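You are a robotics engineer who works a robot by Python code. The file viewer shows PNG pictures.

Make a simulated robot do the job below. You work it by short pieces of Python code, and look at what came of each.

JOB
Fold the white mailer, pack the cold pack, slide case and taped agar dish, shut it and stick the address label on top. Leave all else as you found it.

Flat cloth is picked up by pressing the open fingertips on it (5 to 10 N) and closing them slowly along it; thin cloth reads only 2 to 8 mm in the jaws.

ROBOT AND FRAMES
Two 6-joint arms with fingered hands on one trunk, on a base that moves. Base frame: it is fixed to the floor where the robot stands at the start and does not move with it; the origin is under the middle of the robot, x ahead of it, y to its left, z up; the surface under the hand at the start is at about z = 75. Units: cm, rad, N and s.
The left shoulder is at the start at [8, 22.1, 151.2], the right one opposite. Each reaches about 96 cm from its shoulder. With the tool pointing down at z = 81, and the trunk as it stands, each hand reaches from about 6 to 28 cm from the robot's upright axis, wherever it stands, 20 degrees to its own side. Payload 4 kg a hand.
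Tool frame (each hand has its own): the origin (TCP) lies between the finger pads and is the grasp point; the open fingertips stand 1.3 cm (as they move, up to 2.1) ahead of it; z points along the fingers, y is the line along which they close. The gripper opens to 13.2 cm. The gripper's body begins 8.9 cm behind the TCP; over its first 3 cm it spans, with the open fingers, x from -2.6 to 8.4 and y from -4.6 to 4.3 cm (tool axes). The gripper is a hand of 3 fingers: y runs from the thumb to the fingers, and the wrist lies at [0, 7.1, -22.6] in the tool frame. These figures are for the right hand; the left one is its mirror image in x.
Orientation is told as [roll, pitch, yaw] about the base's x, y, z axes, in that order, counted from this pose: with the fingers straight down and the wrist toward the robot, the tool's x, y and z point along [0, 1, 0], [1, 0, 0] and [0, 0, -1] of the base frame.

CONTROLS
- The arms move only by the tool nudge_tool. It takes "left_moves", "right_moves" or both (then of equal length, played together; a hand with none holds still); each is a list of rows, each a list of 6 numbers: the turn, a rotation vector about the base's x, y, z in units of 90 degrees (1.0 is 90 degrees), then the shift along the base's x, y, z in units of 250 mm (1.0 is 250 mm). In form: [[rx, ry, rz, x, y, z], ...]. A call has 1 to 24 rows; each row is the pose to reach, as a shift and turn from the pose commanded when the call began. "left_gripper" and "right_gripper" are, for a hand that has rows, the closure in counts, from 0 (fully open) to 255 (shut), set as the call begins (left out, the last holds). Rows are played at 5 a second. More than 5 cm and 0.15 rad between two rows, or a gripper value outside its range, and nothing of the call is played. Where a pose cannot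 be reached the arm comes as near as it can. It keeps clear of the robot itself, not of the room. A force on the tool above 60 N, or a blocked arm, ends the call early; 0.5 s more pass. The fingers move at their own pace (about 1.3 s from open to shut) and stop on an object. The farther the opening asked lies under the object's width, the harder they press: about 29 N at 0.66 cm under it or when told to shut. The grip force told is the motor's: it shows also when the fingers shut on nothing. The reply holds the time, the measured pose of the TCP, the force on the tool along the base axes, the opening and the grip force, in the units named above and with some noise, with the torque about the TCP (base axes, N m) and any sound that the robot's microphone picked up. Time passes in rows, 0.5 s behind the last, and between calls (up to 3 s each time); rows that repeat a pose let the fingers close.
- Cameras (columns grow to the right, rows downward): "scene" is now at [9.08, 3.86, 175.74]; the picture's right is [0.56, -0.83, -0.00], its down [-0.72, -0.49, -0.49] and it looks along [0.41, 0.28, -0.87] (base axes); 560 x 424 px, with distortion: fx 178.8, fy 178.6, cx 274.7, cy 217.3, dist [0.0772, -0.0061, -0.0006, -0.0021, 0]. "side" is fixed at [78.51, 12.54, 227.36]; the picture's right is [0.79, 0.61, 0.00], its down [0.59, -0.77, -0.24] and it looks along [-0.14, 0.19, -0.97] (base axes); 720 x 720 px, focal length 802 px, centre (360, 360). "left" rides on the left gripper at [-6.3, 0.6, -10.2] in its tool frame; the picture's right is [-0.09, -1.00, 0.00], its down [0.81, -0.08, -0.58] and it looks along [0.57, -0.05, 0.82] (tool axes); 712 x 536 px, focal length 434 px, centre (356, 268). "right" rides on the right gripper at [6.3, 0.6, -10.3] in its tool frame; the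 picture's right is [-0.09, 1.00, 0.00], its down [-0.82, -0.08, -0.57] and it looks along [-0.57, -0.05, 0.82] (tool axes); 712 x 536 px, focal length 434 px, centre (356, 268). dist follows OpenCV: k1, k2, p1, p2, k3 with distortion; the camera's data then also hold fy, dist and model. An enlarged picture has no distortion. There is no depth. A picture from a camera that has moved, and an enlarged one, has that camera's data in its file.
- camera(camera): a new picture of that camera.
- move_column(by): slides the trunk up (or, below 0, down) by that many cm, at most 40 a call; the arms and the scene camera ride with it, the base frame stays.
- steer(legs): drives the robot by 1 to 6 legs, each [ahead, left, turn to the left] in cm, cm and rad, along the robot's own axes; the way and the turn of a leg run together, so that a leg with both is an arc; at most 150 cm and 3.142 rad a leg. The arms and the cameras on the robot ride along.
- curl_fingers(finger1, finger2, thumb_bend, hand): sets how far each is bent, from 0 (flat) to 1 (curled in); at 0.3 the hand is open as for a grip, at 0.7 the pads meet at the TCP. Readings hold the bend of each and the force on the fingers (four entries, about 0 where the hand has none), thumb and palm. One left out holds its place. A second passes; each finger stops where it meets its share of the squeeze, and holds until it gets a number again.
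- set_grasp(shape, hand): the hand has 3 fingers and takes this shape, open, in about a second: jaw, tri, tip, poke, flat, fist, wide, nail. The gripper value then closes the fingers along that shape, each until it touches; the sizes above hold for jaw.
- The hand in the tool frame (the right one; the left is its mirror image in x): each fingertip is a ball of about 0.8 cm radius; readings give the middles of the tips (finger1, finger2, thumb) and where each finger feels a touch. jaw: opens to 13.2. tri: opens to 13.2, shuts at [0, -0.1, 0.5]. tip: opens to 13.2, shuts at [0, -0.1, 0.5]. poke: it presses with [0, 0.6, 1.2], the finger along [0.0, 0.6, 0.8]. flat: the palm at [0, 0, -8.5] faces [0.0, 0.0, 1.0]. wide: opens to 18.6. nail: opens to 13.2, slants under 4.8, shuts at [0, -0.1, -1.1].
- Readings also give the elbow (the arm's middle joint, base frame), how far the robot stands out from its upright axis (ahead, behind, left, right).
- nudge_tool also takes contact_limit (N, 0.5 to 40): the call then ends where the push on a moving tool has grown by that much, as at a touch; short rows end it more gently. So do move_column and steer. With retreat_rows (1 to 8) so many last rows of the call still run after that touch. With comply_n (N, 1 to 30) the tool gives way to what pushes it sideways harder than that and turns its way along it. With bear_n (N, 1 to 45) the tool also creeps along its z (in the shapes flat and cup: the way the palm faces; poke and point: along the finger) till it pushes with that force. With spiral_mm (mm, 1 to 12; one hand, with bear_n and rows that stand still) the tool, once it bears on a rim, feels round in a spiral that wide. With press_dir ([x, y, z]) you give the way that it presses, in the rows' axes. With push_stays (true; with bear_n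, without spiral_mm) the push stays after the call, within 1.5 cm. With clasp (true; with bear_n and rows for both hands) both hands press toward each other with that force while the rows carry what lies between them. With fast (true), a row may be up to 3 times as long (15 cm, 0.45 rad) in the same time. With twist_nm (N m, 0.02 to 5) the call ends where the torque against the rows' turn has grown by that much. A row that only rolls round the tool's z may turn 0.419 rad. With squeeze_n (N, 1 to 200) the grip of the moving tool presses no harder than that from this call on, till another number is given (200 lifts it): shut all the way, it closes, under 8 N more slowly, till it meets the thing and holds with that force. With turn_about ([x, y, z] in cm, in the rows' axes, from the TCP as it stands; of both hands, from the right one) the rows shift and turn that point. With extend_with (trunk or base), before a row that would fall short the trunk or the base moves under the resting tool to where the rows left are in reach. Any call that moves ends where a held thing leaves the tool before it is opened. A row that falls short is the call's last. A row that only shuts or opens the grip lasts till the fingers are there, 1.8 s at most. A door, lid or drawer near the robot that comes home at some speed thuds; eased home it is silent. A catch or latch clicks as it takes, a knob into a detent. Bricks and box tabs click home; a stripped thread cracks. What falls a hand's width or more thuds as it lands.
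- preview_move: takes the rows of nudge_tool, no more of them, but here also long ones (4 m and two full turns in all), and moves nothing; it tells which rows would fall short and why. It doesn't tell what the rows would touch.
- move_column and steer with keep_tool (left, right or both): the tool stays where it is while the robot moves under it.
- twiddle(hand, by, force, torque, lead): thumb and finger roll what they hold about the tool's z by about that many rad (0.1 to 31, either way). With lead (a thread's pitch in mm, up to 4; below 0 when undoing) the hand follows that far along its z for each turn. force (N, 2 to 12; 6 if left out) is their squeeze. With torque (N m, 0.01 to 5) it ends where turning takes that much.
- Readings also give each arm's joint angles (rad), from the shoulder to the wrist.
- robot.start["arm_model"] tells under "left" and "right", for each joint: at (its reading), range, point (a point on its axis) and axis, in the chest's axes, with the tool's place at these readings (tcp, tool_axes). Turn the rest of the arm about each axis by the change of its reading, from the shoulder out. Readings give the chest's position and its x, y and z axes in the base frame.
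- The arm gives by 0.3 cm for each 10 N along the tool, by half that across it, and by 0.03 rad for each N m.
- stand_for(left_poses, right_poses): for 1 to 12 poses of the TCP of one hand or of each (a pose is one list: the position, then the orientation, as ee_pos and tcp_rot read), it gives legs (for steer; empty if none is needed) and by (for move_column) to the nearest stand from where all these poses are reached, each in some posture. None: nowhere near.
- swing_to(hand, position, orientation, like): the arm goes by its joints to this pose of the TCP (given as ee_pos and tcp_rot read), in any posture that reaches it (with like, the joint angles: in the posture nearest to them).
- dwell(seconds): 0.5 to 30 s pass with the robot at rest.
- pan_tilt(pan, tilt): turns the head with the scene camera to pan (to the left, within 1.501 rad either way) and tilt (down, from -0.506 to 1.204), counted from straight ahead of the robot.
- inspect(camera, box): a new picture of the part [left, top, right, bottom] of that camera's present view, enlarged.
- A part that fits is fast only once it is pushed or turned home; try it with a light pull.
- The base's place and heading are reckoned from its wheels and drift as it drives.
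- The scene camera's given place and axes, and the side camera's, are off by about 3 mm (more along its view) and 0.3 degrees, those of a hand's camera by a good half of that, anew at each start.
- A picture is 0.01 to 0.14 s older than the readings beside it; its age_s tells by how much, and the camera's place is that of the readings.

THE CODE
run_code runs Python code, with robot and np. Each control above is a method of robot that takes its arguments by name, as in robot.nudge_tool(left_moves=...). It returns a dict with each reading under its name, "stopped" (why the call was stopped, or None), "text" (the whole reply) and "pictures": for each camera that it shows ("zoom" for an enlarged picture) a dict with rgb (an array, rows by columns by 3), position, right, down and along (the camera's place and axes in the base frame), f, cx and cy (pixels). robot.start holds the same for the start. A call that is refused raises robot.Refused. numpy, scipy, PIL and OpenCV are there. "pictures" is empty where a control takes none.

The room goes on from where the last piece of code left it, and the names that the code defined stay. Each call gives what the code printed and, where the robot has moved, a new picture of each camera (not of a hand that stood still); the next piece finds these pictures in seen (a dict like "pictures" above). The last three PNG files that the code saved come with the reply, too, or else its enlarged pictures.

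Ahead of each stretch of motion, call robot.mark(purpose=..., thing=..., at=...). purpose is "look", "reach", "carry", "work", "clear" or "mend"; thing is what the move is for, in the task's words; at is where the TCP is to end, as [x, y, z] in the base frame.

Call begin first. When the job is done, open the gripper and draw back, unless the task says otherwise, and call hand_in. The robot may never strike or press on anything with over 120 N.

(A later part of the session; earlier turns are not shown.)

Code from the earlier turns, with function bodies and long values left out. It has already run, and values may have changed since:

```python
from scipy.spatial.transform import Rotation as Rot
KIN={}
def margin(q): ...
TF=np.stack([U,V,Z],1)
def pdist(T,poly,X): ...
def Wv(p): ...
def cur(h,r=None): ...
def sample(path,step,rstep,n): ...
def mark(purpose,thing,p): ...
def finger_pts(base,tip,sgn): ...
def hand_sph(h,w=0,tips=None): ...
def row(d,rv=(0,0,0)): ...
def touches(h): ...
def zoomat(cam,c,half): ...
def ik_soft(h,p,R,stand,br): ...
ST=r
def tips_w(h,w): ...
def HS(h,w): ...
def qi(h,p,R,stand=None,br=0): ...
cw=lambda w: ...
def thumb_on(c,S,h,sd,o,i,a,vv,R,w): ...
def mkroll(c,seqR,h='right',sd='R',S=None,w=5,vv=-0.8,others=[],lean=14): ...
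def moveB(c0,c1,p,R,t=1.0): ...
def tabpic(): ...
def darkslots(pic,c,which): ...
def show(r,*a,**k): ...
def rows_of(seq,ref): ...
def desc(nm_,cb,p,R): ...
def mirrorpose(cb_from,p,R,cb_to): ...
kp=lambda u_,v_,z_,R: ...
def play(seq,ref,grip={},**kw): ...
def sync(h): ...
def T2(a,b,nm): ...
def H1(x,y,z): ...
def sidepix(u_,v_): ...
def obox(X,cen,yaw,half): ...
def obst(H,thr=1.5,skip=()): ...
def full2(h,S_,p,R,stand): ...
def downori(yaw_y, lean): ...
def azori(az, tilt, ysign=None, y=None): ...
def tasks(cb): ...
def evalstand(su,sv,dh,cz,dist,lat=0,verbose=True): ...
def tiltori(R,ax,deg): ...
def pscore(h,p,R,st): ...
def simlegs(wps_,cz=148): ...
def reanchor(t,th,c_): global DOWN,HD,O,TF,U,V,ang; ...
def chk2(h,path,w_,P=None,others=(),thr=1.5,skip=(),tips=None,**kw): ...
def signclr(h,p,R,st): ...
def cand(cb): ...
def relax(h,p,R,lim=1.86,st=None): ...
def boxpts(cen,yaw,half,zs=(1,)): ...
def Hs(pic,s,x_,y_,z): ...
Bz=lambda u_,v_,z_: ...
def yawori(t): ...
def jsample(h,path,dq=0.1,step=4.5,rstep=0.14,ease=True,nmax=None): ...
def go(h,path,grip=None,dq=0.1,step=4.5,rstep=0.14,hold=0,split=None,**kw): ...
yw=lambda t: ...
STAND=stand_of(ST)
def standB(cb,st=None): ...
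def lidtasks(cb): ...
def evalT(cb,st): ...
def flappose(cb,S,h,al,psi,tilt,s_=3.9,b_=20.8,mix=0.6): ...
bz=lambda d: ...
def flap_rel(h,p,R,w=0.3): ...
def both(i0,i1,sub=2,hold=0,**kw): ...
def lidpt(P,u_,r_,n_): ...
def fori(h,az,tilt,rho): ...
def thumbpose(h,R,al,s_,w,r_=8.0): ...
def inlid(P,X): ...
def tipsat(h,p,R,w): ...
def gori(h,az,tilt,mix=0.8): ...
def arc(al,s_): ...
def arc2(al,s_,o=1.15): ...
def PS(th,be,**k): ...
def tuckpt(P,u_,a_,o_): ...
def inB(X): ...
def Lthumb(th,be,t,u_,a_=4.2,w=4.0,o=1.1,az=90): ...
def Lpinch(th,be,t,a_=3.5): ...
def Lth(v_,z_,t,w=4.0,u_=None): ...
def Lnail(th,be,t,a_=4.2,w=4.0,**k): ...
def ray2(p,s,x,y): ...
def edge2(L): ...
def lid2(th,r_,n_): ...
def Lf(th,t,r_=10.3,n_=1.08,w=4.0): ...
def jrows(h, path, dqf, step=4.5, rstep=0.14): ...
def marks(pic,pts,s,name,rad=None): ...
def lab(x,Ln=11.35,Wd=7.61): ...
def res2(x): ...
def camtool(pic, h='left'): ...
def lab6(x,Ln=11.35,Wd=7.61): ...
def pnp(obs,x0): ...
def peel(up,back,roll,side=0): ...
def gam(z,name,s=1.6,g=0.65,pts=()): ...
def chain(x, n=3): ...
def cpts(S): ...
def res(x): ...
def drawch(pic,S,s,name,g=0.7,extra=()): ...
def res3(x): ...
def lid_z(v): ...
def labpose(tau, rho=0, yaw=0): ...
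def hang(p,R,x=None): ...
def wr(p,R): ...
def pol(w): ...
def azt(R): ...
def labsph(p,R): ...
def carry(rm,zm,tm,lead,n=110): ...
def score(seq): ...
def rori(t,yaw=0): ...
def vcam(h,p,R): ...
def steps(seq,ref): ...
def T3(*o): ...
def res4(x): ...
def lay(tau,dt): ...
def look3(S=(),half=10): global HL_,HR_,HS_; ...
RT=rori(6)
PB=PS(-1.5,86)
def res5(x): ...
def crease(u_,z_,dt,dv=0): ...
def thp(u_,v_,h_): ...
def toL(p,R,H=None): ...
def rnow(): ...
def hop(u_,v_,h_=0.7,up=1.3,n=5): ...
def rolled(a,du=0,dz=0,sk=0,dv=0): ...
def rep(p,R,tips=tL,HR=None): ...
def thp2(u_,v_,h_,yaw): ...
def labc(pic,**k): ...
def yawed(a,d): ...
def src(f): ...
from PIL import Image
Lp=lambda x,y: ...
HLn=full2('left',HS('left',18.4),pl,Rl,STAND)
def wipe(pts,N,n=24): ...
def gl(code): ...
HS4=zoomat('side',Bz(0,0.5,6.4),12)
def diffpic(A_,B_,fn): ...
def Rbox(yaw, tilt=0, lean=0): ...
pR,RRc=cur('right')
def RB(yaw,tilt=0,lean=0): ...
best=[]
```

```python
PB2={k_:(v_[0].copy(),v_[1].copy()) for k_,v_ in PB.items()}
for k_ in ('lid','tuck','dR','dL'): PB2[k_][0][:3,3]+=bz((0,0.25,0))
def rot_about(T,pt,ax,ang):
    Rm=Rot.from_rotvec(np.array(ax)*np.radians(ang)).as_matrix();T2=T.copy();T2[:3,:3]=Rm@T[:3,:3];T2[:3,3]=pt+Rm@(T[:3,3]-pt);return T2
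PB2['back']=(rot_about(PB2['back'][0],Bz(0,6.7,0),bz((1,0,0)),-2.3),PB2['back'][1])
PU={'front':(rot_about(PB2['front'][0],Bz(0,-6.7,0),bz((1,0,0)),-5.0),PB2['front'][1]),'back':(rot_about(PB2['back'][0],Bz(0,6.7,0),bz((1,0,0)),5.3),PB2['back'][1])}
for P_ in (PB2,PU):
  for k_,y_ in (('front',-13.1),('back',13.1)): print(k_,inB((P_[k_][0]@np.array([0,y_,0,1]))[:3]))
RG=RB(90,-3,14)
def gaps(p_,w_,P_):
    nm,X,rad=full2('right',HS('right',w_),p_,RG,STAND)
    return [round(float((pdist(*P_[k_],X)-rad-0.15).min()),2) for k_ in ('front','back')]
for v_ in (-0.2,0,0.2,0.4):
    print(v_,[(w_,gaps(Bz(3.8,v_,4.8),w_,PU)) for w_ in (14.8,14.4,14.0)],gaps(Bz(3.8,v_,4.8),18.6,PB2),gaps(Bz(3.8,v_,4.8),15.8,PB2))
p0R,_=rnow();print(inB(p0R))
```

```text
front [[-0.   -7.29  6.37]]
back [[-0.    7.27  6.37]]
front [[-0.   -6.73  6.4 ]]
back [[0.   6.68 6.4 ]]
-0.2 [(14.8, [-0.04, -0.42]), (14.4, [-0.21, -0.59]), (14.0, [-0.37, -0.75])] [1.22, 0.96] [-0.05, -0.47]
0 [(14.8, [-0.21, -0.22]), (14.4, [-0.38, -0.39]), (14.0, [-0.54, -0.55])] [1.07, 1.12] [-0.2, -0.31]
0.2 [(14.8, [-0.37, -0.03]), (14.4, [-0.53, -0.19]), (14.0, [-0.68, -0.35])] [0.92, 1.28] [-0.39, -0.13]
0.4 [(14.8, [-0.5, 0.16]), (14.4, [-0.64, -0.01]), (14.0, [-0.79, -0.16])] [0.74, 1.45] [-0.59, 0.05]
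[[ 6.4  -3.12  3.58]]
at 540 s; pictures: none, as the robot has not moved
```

```python
pG=Bz(3.8,0,5.3)
print([(w_,gaps(pG,w_,PU)) for w_ in (15.2,14.8,14.4,14.0)],gaps(pG,18.6,PB2),[(w_,gaps(pG,w_,PB2)) for w_ in (16.2,15.8)])
keys=[(p0R,RT),(Bz(6.2,-2.9,5.6),RB(2,5,0)),(Bz(5.6,-2.2,7.6),RB(16,2,2)),(Bz(4.7,-1.1,8.5),RB(45,-3,7)),(Bz(4.0,-0.3,8.3),RB(74,-5,12)),(Bz(3.8,0,7.1),RB(88,-4,14)),(pG,RG)]
sq=sample(keys,2,0.1,17)
PBx={k_:v_ for k_,v_ in PB2.items() if k_ in('front','back','lid','oR','oL','sR','sL')}
for p_,R_ in sq:
    H_=full2('right',HS('right',18.6),p_,R_,STAND)
    dm=min((pdist(T_,po_,H_[1])-H_[2]-0.15).min() for T_,po_ in PBx.values())
    print(inB(p_)[0].round(1),'box %.1f'%dm,toL(p_,R_,HLn),qi('right',p_,R_))
rw=np.array(rows_of(sq,(p0R,RT)));dd=np.diff(np.vstack([np.zeros(6),rw]),axis=0)
print('max step',np.linalg.norm(dd[:,3:],axis=1).max()*25,np.linalg.norm(dd[:,:3],axis=1).max()*np.pi/2)
print(robot.preview_move(right_moves=rows_of(sq,(p0R,RT)))['text'])
```

```text
[(15.2, [0.14, 0.16]), (14.8, [-0.04, -0.03]), (14.4, [-0.22, -0.21]), (14.0, [-0.39, -0.4])] [1.32, 1.46] [(16.2, [0.1, 0.19]), (15.8, [-0.09, -0.0])]
[ 6.3 -3.   4.7] box -0.1 (np.float64(12.1), 'f1tip', 'palm') q [-0.22  0.09  1.33  0.79 -1.16  1.76] m 0.84 D 61 wd 40
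[ 6.  -2.7  6.1] box 1.0 (np.float64(11.0), 'f1tip', 'palm') q [-0.23  0.1   1.36  0.76 -1.24  1.75] m 0.77 D 61 wd 41
[ 5.8 -2.4  7. ] box 1.7 (np.float64(10.3), 'f1tip', 'palm') q [-0.24  0.12  1.36  0.75 -1.31  1.69] m 0.69 D 61 wd 42
[ 5.6 -2.1  7.6] box 2.2 (np.float64(9.7), 'f1tip', 'palm') q [-0.25  0.15  1.36  0.73 -1.38  1.63] m 0.63 D 61 wd 43
[ 5.4 -1.9  7.8] box 2.2 (np.float64(9.5), 'f1tip', 'palm') q [-0.25  0.16  1.35  0.72 -1.43  1.54] m 0.57 D 61 wd 44
[ 5.2 -1.7  8. ] box 2.0 (np.float64(9.3), 'f1tip', 'palm') q [-0.26  0.18  1.33  0.71 -1.49  1.46] m 0.52 D 61 wd 44
[ 5.  -1.5  8.2] box 1.9 (np.float64(9.2), 'f1tip', 'palm') q [-0.27  0.19  1.32  0.69 -1.53  1.37] m 0.47 D 61 wd 45
[ 4.8 -1.2  8.4] box 2.0 (np.float64(8.4), 'f2tip', 'cam') q [-0.27  0.21  1.31  0.67 -1.58  1.29] m 0.43 D 62 wd 46
[ 4.6 -1.   8.5] box 2.1 (np.float64(7.7), 'f2tip', 'cam') q [-0.28  0.22  1.29  0.65 -1.63  1.2 ] m 0.38 D 62 wd 46
[ 4.5 -0.9  8.4] box 2.3 (np.float64(7.2), 'f2tip', 'cam') q [-0.27  0.24  1.27  0.64 -1.67  1.1 ] m 0.34 D 62 wd 47
[ 4.3 -0.7  8.4] box 2.5 (np.float64(6.8), 'f2tip', 'cam') q [-0.27  0.25  1.25  0.62 -1.71  0.99] m 0.30 D 63 wd 47
[ 4.2 -0.5  8.4] box 2.6 (np.float64(6.4), 'f2tip', 'cam') q [-0.27  0.27  1.23  0.6  -1.75  0.89] m 0.26 D 63 wd 48
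[ 4.1 -0.4  8.3] box 2.7 (np.float64(6.1), 'f2tip', 'cam') q [-0.27  0.28  1.2   0.58 -1.78  0.78] m 0.22 D 63 wd 48
[ 3.9 -0.2  8. ] box 2.6 (np.float64(6.1), 'f2tip', 'cam') q [-0.27  0.31  1.15  0.55 -1.82  0.67] m 0.19 D 64 wd 49
[ 3.9 -0.1  7.5] box 2.4 (np.float64(6.3), 'f2tip', 'cam') q [-0.26  0.34  1.09  0.53 -1.84  0.55] m 0.17 D 65 wd 50
[3.8 0.  6.5] box 1.9 (np.float64(6.9), 'f2tip', 'cam') q [-0.26  0.38  0.99  0.49 -1.84  0.44] m 0.17 D 67 wd 50
[3.8 0.  5.3] box 1.3 (np.float64(7.6), 'f2tip', 'cam') q [-0.26  0.41  0.91  0.48 -1.81  0.4 ] m 0.19 D 68 wd 51
max step 1.4097052499712934 0.10756415013371788
every row is in reach
right fingertips at the last pose, as now bent (base frame): [[86.3, 13.0, 82.4], [85.9, 10.7, 81.8], [65.9, 15.0, 81.5]]
at 540 s; pictures: scene, side
```

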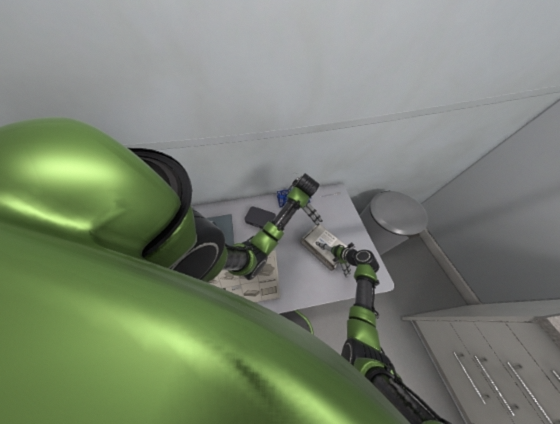

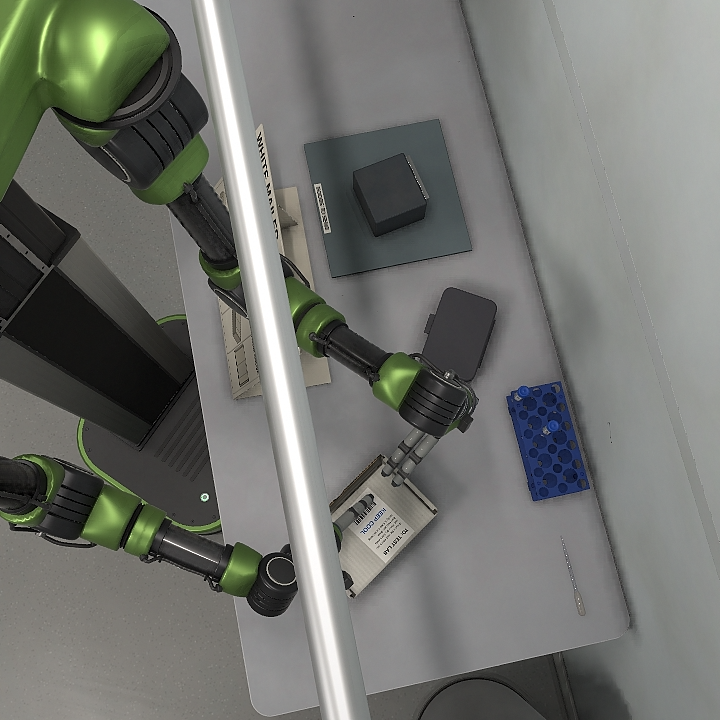

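```python
pv=np.array([[86.3, 13.0, 82.4], [85.9, 10.7, 81.8], [65.9, 15.0, 81.5]])
ft=ST['right_fingertips'];ft=np.array(list(ft.values())) if isinstance(ft,dict) else np.array(ft)
pred=np.array([Wv(pG)+RG@t_ for t_ in ft])
off=TF.T@(pv-pred).mean(0);print(ft,(pv-pred).round(2),off)
assert np.linalg.norm(off)<0.8
ref=(p0R+off,RT)
mark('reach','white mailer',pG)
r=play({'right':sq},{'right':ref})
print(inB(cur('right')[0]));touches('right')
HS5=zoomat('side',Bz(0,0.5,6.4),12);diffpic(HS4,HS5,'a.png')
Zs=zoomat('scene',Bz(0,0.5,4),16);Image.fromarray(Zs['rgb']).resize((1000,int(1000*Zs['rgb'].shape[0]/Zs['rgb'].shape[1]))).save('b.png')
```

```text
[[  1.23  10.22  -1.33]
 [ -1.21  10.17  -1.31]
 [ -0.04 -10.26  -1.44]] [[-0.15  0.05 -0.26]
 [-0.15  0.08 -0.24]
 [-0.17  0.    0.09]] [-0.15 -0.07 -0.14]
t 544.0 stopped: None | base [23.91, 12.22, 0.075] chest [24.31, 12.36, 147.56]
  left uvz [-16.81  30.73  95.28] z [ 0.27 -0.19 -0.94] y [ 0.5  -0.81  0.31] F [ 0.66  0.3  -0.7 ] w 18.39 g 0.1 ff [0.0, 0.0, 0.0, 0.0, 0.0, 0.0]
  right uvz [-3.79 14.13 80.61] z [-0.1   0.22 -0.97] y [0.86 0.52 0.03] F [0.26 0.62 0.1 ] w 18.59 g 0.1 ff [0.1, 0.0, 0.0, 0.0, 0.0, 0.1]
  >> right joints allow a turn about the tool's z of: [2.443, -3.491]
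[[ 3.73 -0.09  5.36]]
at 544 s; pictures: scene, right, side, a.png, b.png
```

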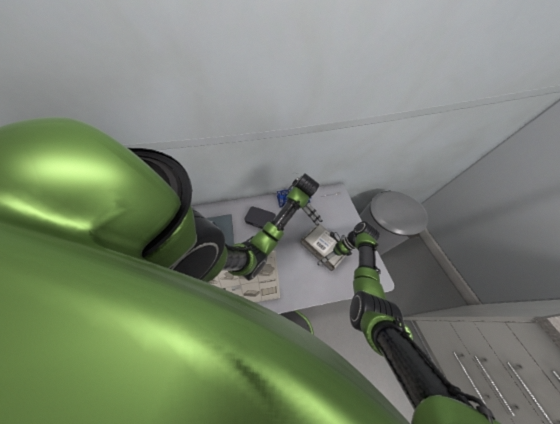

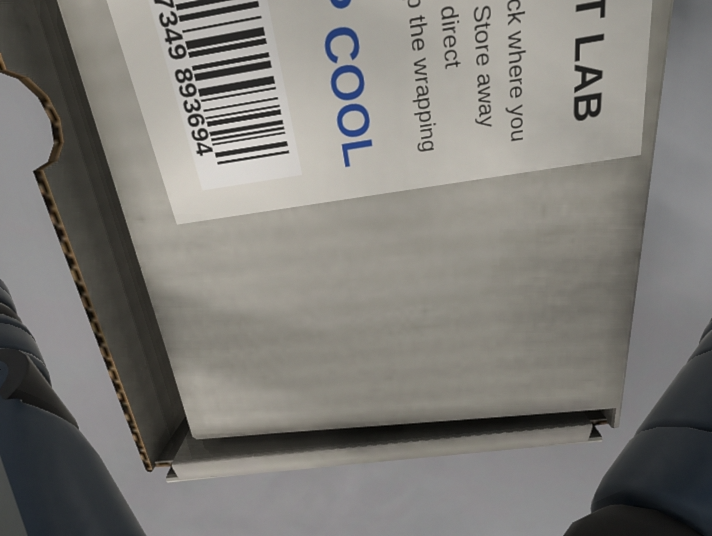

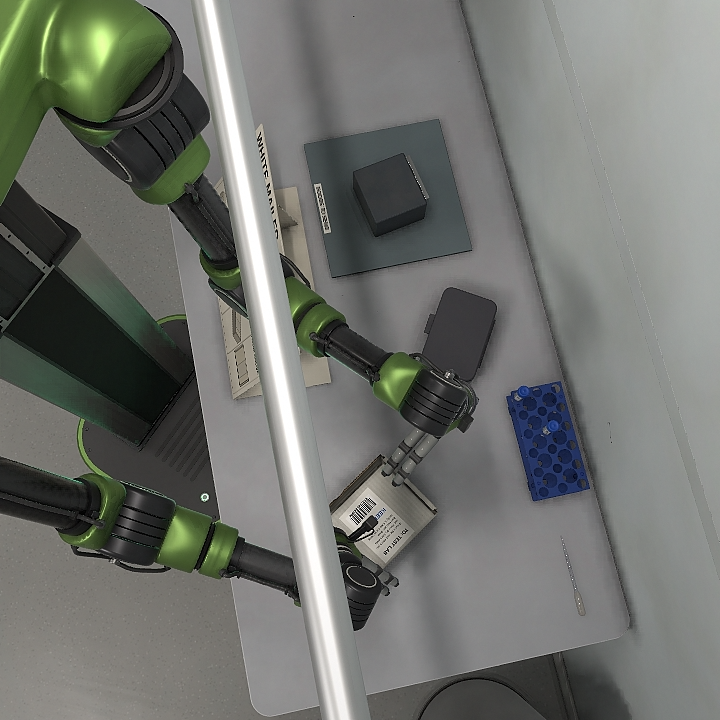

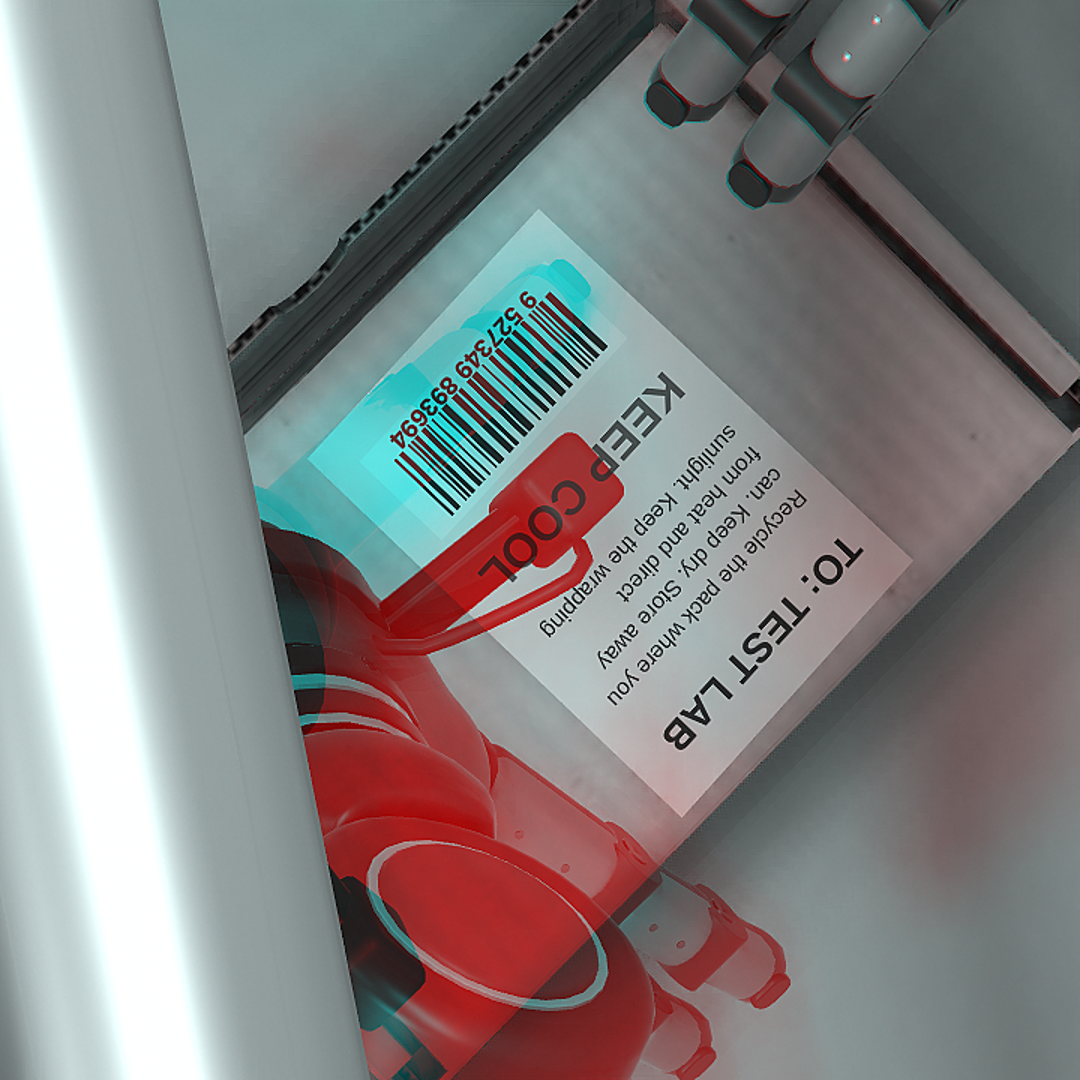

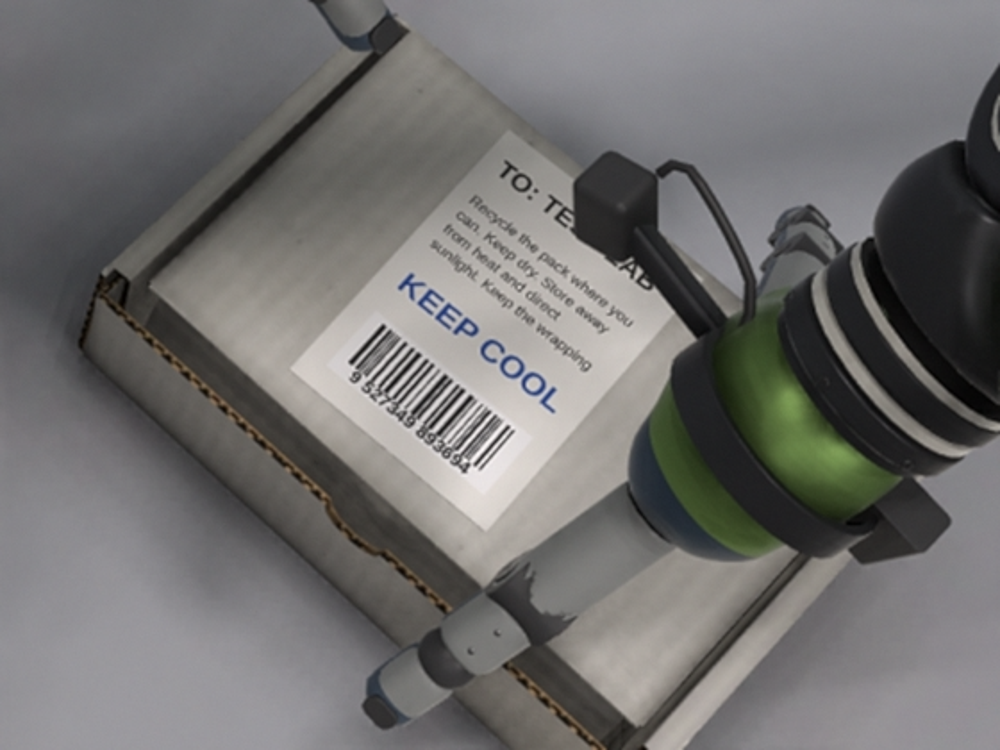

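```python
mark('work','white mailer',pG)
r=robot.nudge_tool(right_moves=[row((0,0,0))]*6,right_gripper=cw(13.4),squeeze_n=10);show(r);touches('right')
HS6=zoomat('side',Bz(0,0.5,6.4),12);diffpic(HS5,HS6,'a.png')
Zs=zoomat('scene',Bz(0,0.5,4),16);Image.fromarray(Zs['rgb']).resize((1000,int(1000*Zs['rgb'].shape[0]/Zs['rgb'].shape[1]))).save('b.png')
```

```text
t 546.7 stopped: None | base [23.91, 12.22, 0.075] chest [24.25, 12.46, 147.47]
  left uvz [-16.81  30.71  95.29] z [ 0.27 -0.19 -0.94] y [ 0.49 -0.81  0.31] F [ 0.14 -0.01  0.5 ] w 18.39 g 0.0 ff [0.0, 0.1, 0.0, 0.1, 0.0, 0.1]
  right uvz [-3.74 14.29 80.92] z [-0.1   0.22 -0.97] y [0.86 0.52 0.03] F [1.   0.06 7.8 ] w 13.58 g 4.6 ff [4.4, 5.6, 0.0, 0.0, 9.8, 0.0]
  >> right joints allow a turn about the tool's z of: [2.443, -3.491]
   touch right [ 1.11  6.91 -0.19] rel [-0.1  -0.58 -0.6 ] 0.84 at [ 1.62 18.74 81.59]
   touch right [-1.24  6.87 -0.81] rel [-0.05 -0.77 -1.2 ] 1.43 at [ 2.84 16.63 81.62]
   touch right [ 0.   -6.68 -1.05] rel [-0.05  1.07 -1.41] 1.77 at [-9.35 10.6  81.73]
at 547 s; pictures: scene, right, side, a.png, b.png
```

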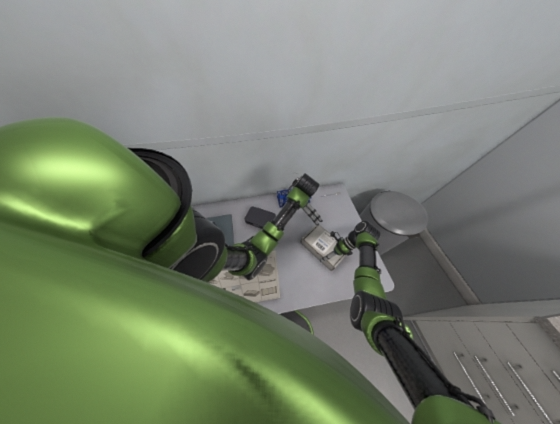

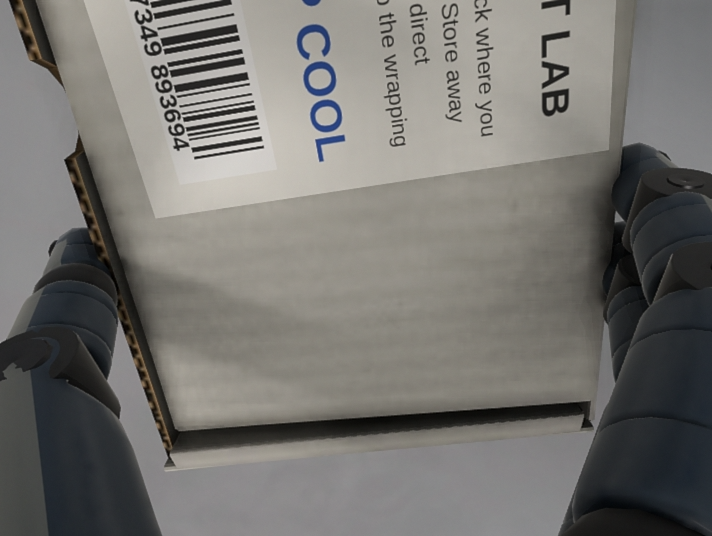

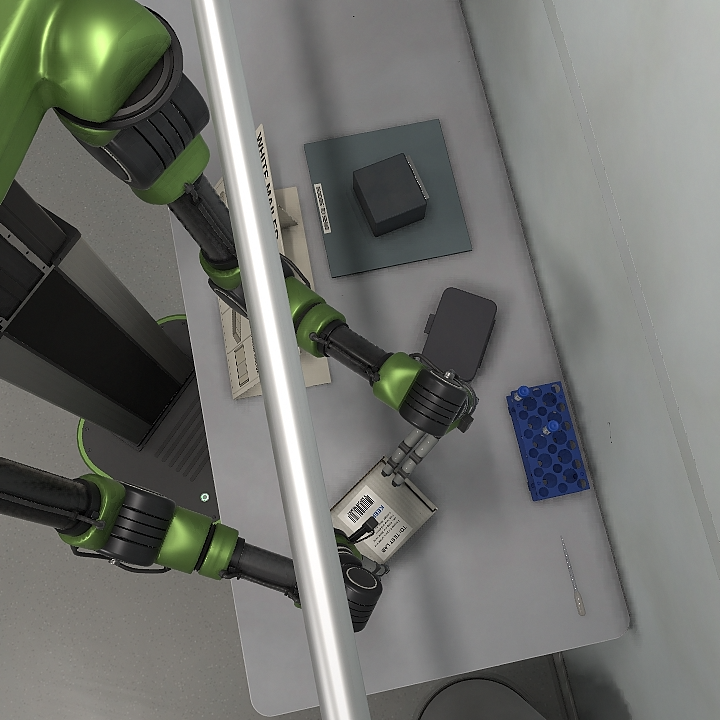

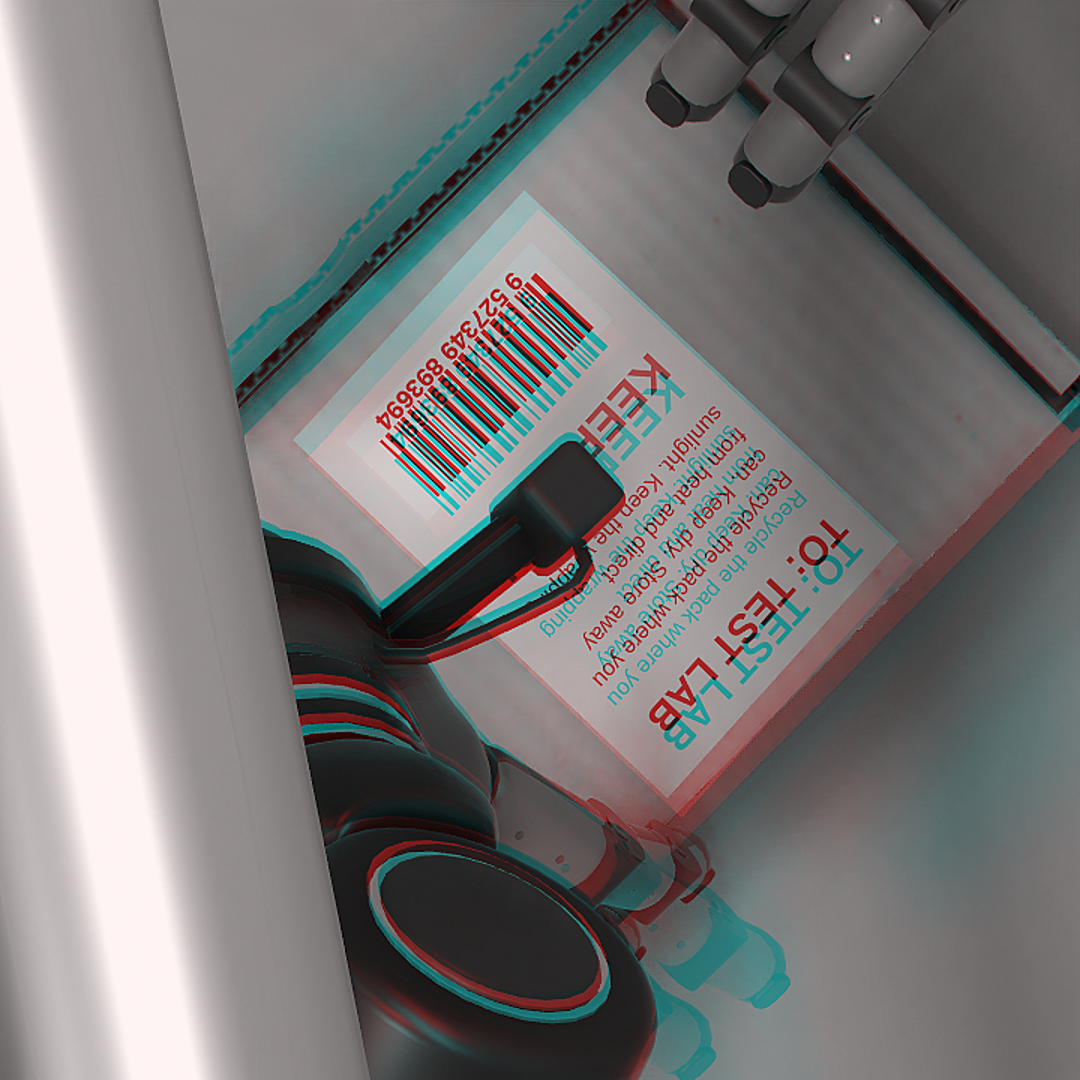

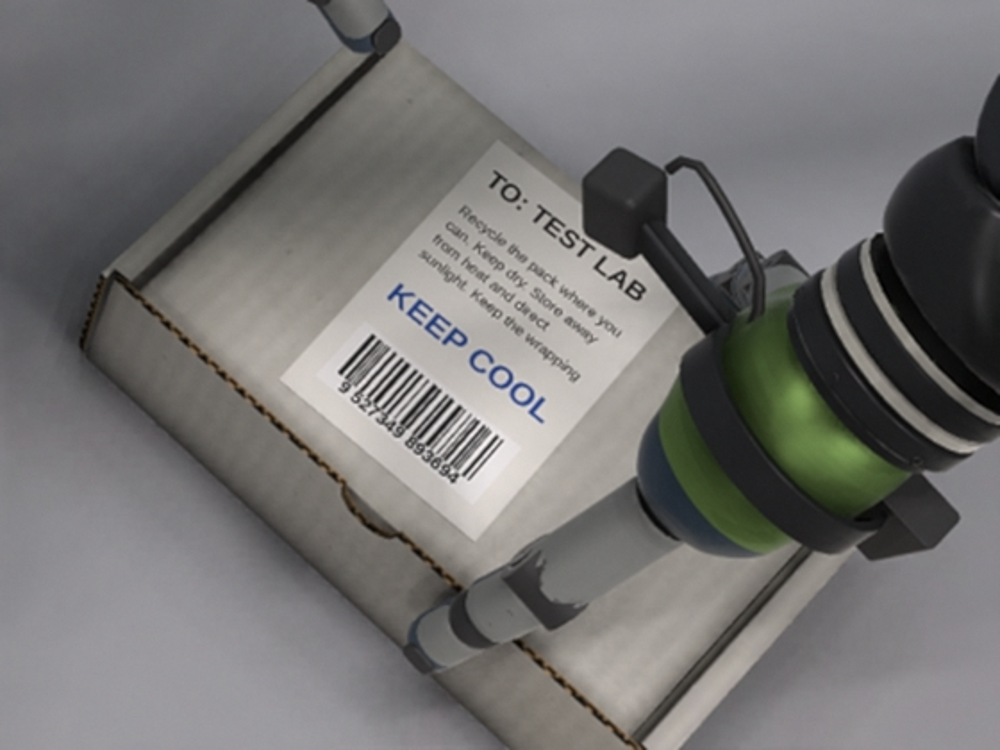

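```python
pE=Bz(17,-3,18);RE=RB(58,-8,14)
keys=[(pG,RG),(Bz(3.9,0,8.3),RB(88,-5,14)),(Bz(6.5,-0.8,12.5),RB(79,-8,14)),(Bz(11.5,-2,16),RB(68,-8,14)),(pE,RE)]
se=[(pG,RG),(pG+np.array([0,0,0.3]),RG)]+sample([(pG+np.array([0,0,0.3]),RG)]+keys[1:],2,0.1,9)
ok=True
for p_,R_ in se[2:]:
    H_=full2('right',HS('right',18.6),p_,R_,STAND)
    dm=min((pdist(T_,po_,H_[1])-H_[2]-0.15).min() for T_,po_ in PBx.values())
    tl=toL(p_,R_,HLn);print(inB(p_)[0].round(1),'box %.1f'%dm,tl[0],qi('right',p_,R_),obst(H_,3))
    ok&=(dm>1 and tl[0]>3)
rw=np.array(rows_of(se,(pG,RG)));dd=np.diff(np.vstack([np.zeros(6),rw]),axis=0)
ms=(np.linalg.norm(dd[:,3:],axis=1).max()*25,np.linalg.norm(dd[:,:3],axis=1).max()*np.pi/2);print(ms)
pt=robot.preview_move(right_moves=rows_of(se,(pG,RG)))['text'];print(pt)
if ok and 'every row is in reach' in pt and ms[0]<5 and ms[1]<0.15:
    mark('clear','white mailer',pE)
    r=play({'right':se},{'right':(pG,RG)},{'right':0})
    HS7=zoomat('side',Bz(0,0.5,6.4),13);Image.fromarray(HS7['rgb']).resize((1080,1080)).save('a.png')
    Zs=zoomat('scene',Bz(0,0.5,4),16);Image.fromarray(Zs['rgb']).resize((1000,int(1000*Zs['rgb'].shape[0]/Zs['rgb'].shape[1]))).save('b.png')
    HLp=robot.camera(camera='left')['pictures']['left'];Image.fromarray(HLp['rgb']).resize((1424,1072)).save('c.png')
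```

```text
[ 3.8 -0.   6.9] box 2.1 6.6 q [-0.26  0.37  1.02  0.49 -1.86  0.45] m 0.15 D 66 wd 50 {}
[ 4.5 -0.2  9.2] box 3.4 6.2 q [-0.25  0.31  1.19  0.51 -1.9   0.54] m 0.11 D 64 wd 49 {}
[ 5.7 -0.6 11.3] box 5.0 7.0 q [-0.24  0.24  1.35  0.53 -1.93  0.64] m 0.08 D 61 wd 47 {}
[ 7.3 -1.  13.1] box 6.5 8.6 q [-0.22  0.18  1.48  0.55 -1.95  0.73] m 0.06 D 58 wd 45 {}
[ 9.3 -1.5 14.4] box 7.9 10.7 q [-0.18  0.13  1.58  0.57 -1.97  0.79] m 0.03 D 56 wd 43 {}
[11.2 -1.9 15.8] box 9.2 13.0 q [-0.14  0.09  1.68  0.59 -1.99  0.86] m 0.01 D 54 wd 42 {}
[13.5 -2.4 16.7] box 10.1 15.5 q [-0.1   0.05  1.75  0.61 -2.01  0.9 ] m 0.00 D 52 wd 40 {}
[15.8 -2.8 17.5] box 10.9 17.9 q [-0.05  0.01  1.82  0.62 -2.02  0.94] m -0.01 D 50 wd 38 {}
[17. -3. 18.] box 11.3 19.3 q [-0.02 -0.01  1.85  0.62 -2.03  0.96] m -0.02 D 49 wd 38 {}
(np.float64(2.4522406516114317), np.float64(0.086825428611877))
right hand would fall short: row 10, 11 (row 10: joint 5 at its end (1 is at the shoulder); short by 2.6 cm and 0.07 rad; the last pose is in reach with the trunk moved by 5.0 cm; with extend_with the robot looks for a place from which the rows are in reach)
right fingertips at the last pose, as now bent (base frame): [[77.7, -3.0, 94.1], [76.3, -4.8, 93.6], [65.7, 6.4, 92.1]]
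at 547 s; pictures: scene, side
```

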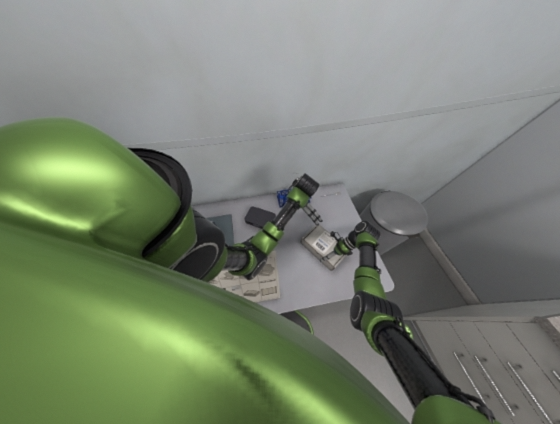

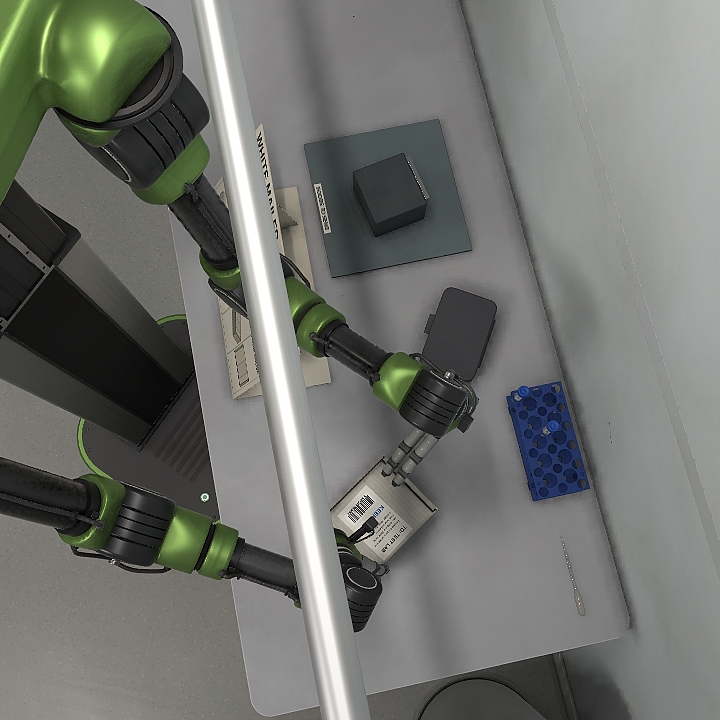

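```python
pE=Bz(17,-2,19);RE=RB(66,-24,14)
keys=[(pG,RG),(Bz(3.9,0,8.3),RB(88,-6,14)),(Bz(6.5,-0.4,12.8),RB(82,-13,14)),(Bz(11.5,-1.2,16.6),RB(74,-19,14)),(pE,RE)]
se=[(pG,RG),(pG+np.array([0,0,0.3]),RG)]+sample([(pG+np.array([0,0,0.3]),RG)]+keys[1:],2,0.1,9)
ok=True
for p_,R_ in se[2:]:
    H_=full2('right',HS('right',18.6),p_,R_,STAND)
    dm=min((pdist(T_,po_,H_[1])-H_[2]-0.15).min() for T_,po_ in PBx.values())
    tl=toL(p_,R_,HLn);print(inB(p_)[0].round(1),'box %.1f'%dm,tl[0],qi('right',p_,R_),obst(H_,3))
    ok&=(dm>1 and tl[0]>3)
rw=np.array(rows_of(se,(pG,RG)));dd=np.diff(np.vstack([np.zeros(6),rw]),axis=0)
ms=(np.linalg.norm(dd[:,3:],axis=1).max()*25,np.linalg.norm(dd[:,:3],axis=1).max()*np.pi/2);print(ms)
pt=robot.preview_move(right_moves=rows_of(se,(pG,RG)))['text'];print(pt)
if ok and 'every row is in reach' in pt and ms[0]<5 and ms[1]<0.15:
    mark('clear','white mailer',pE)
    r=play({'right':se},{'right':(pG,RG)},{'right':0})
    HS7=zoomat('side',Bz(0,0.5,6.4),13);Image.fromarray(HS7['rgb']).resize((1080,1080)).save('a.png')
    Zs=zoomat('scene',Bz(0,0.5,4),16);Image.fromarray(Zs['rgb']).resize((1000,int(1000*Zs['rgb'].shape[0]/Zs['rgb'].shape[1]))).save('b.png')
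    HLp=robot.camera(camera='left')['pictures']['left'];Image.fromarray(HLp['rgb']).resize((1424,1072)).save('c.png')
```

```text
[ 3.9 -0.   7. ] box 2.1 6.6 q [-0.26  0.36  1.04  0.49 -1.85  0.45] m 0.15 D 66 wd 50 {}
[ 4.5 -0.1  9.3] box 3.2 6.1 q [-0.26  0.29  1.23  0.5  -1.89  0.54] m 0.12 D 63 wd 48 {}
[ 5.7 -0.3 11.5] box 4.5 6.9 q [-0.25  0.21  1.4   0.49 -1.9   0.62] m 0.10 D 60 wd 46 {}
[ 7.3 -0.5 13.4] box 5.7 8.4 q [-0.24  0.15  1.54  0.48 -1.91  0.68] m 0.10 D 57 wd 44 {}
[ 9.3 -0.8 14.9] box 6.7 10.4 q [-0.22  0.09  1.66  0.46 -1.92  0.73] m 0.09 D 54 wd 42 {}
[11.2 -1.2 16.4] box 7.7 12.4 q [-0.2   0.04  1.76  0.45 -1.92  0.78] m 0.09 D 51 wd 40 {}
[13.5 -1.5 17.5] box 8.4 14.6 q [-0.17 -0.01  1.85  0.43 -1.92  0.82] m 0.09 D 49 wd 37 {}
[15.7 -1.8 18.5] box 9.0 16.8 q [-0.14 -0.06  1.93  0.4  -1.91  0.84] m 0.10 D 47 wd 36 {}
[17. -2. 19.] box 9.4 18.0 q [-0.13 -0.08  1.97  0.39 -1.9   0.86] m 0.10 D 46 wd 34 {}
(np.float64(2.506066332443706), np.float64(0.0860988787113239))
every row is in reach
right fingertips at the last pose, as now bent (base frame): [[78.6, -2.4, 97.1], [77.4, -4.4, 96.6], [66.8, 5.4, 91.0]]
t 551.4 stopped: None | base [23.91, 12.22, 0.075] chest [24.23, 12.44, 147.47]
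  left uvz [-16.78  30.72  95.28] z [ 0.27 -0.19 -0.94] y [ 0.49 -0.81  0.31] F [-0.96  0.36  0.  ] w 18.39 g 0.1 ff [0.0, 0.1, 0.0, 0.0, 0.0, 0.0]
  right uvz [ 1.46  1.88 94.28] z [ 0.36  0.27 -0.89] y [0.92 0.03 0.38] F [-0.03 -0.42  0.8 ] w 18.49 g 0.1 ff [0.0, 0.0, 0.1, 0.1, 0.0, 0.1]
  >> right joints allow a turn about the tool's z of: [2.094, -0.175]
at 551 s; pictures: scene, right, side, a.png, b.png, c.png
```

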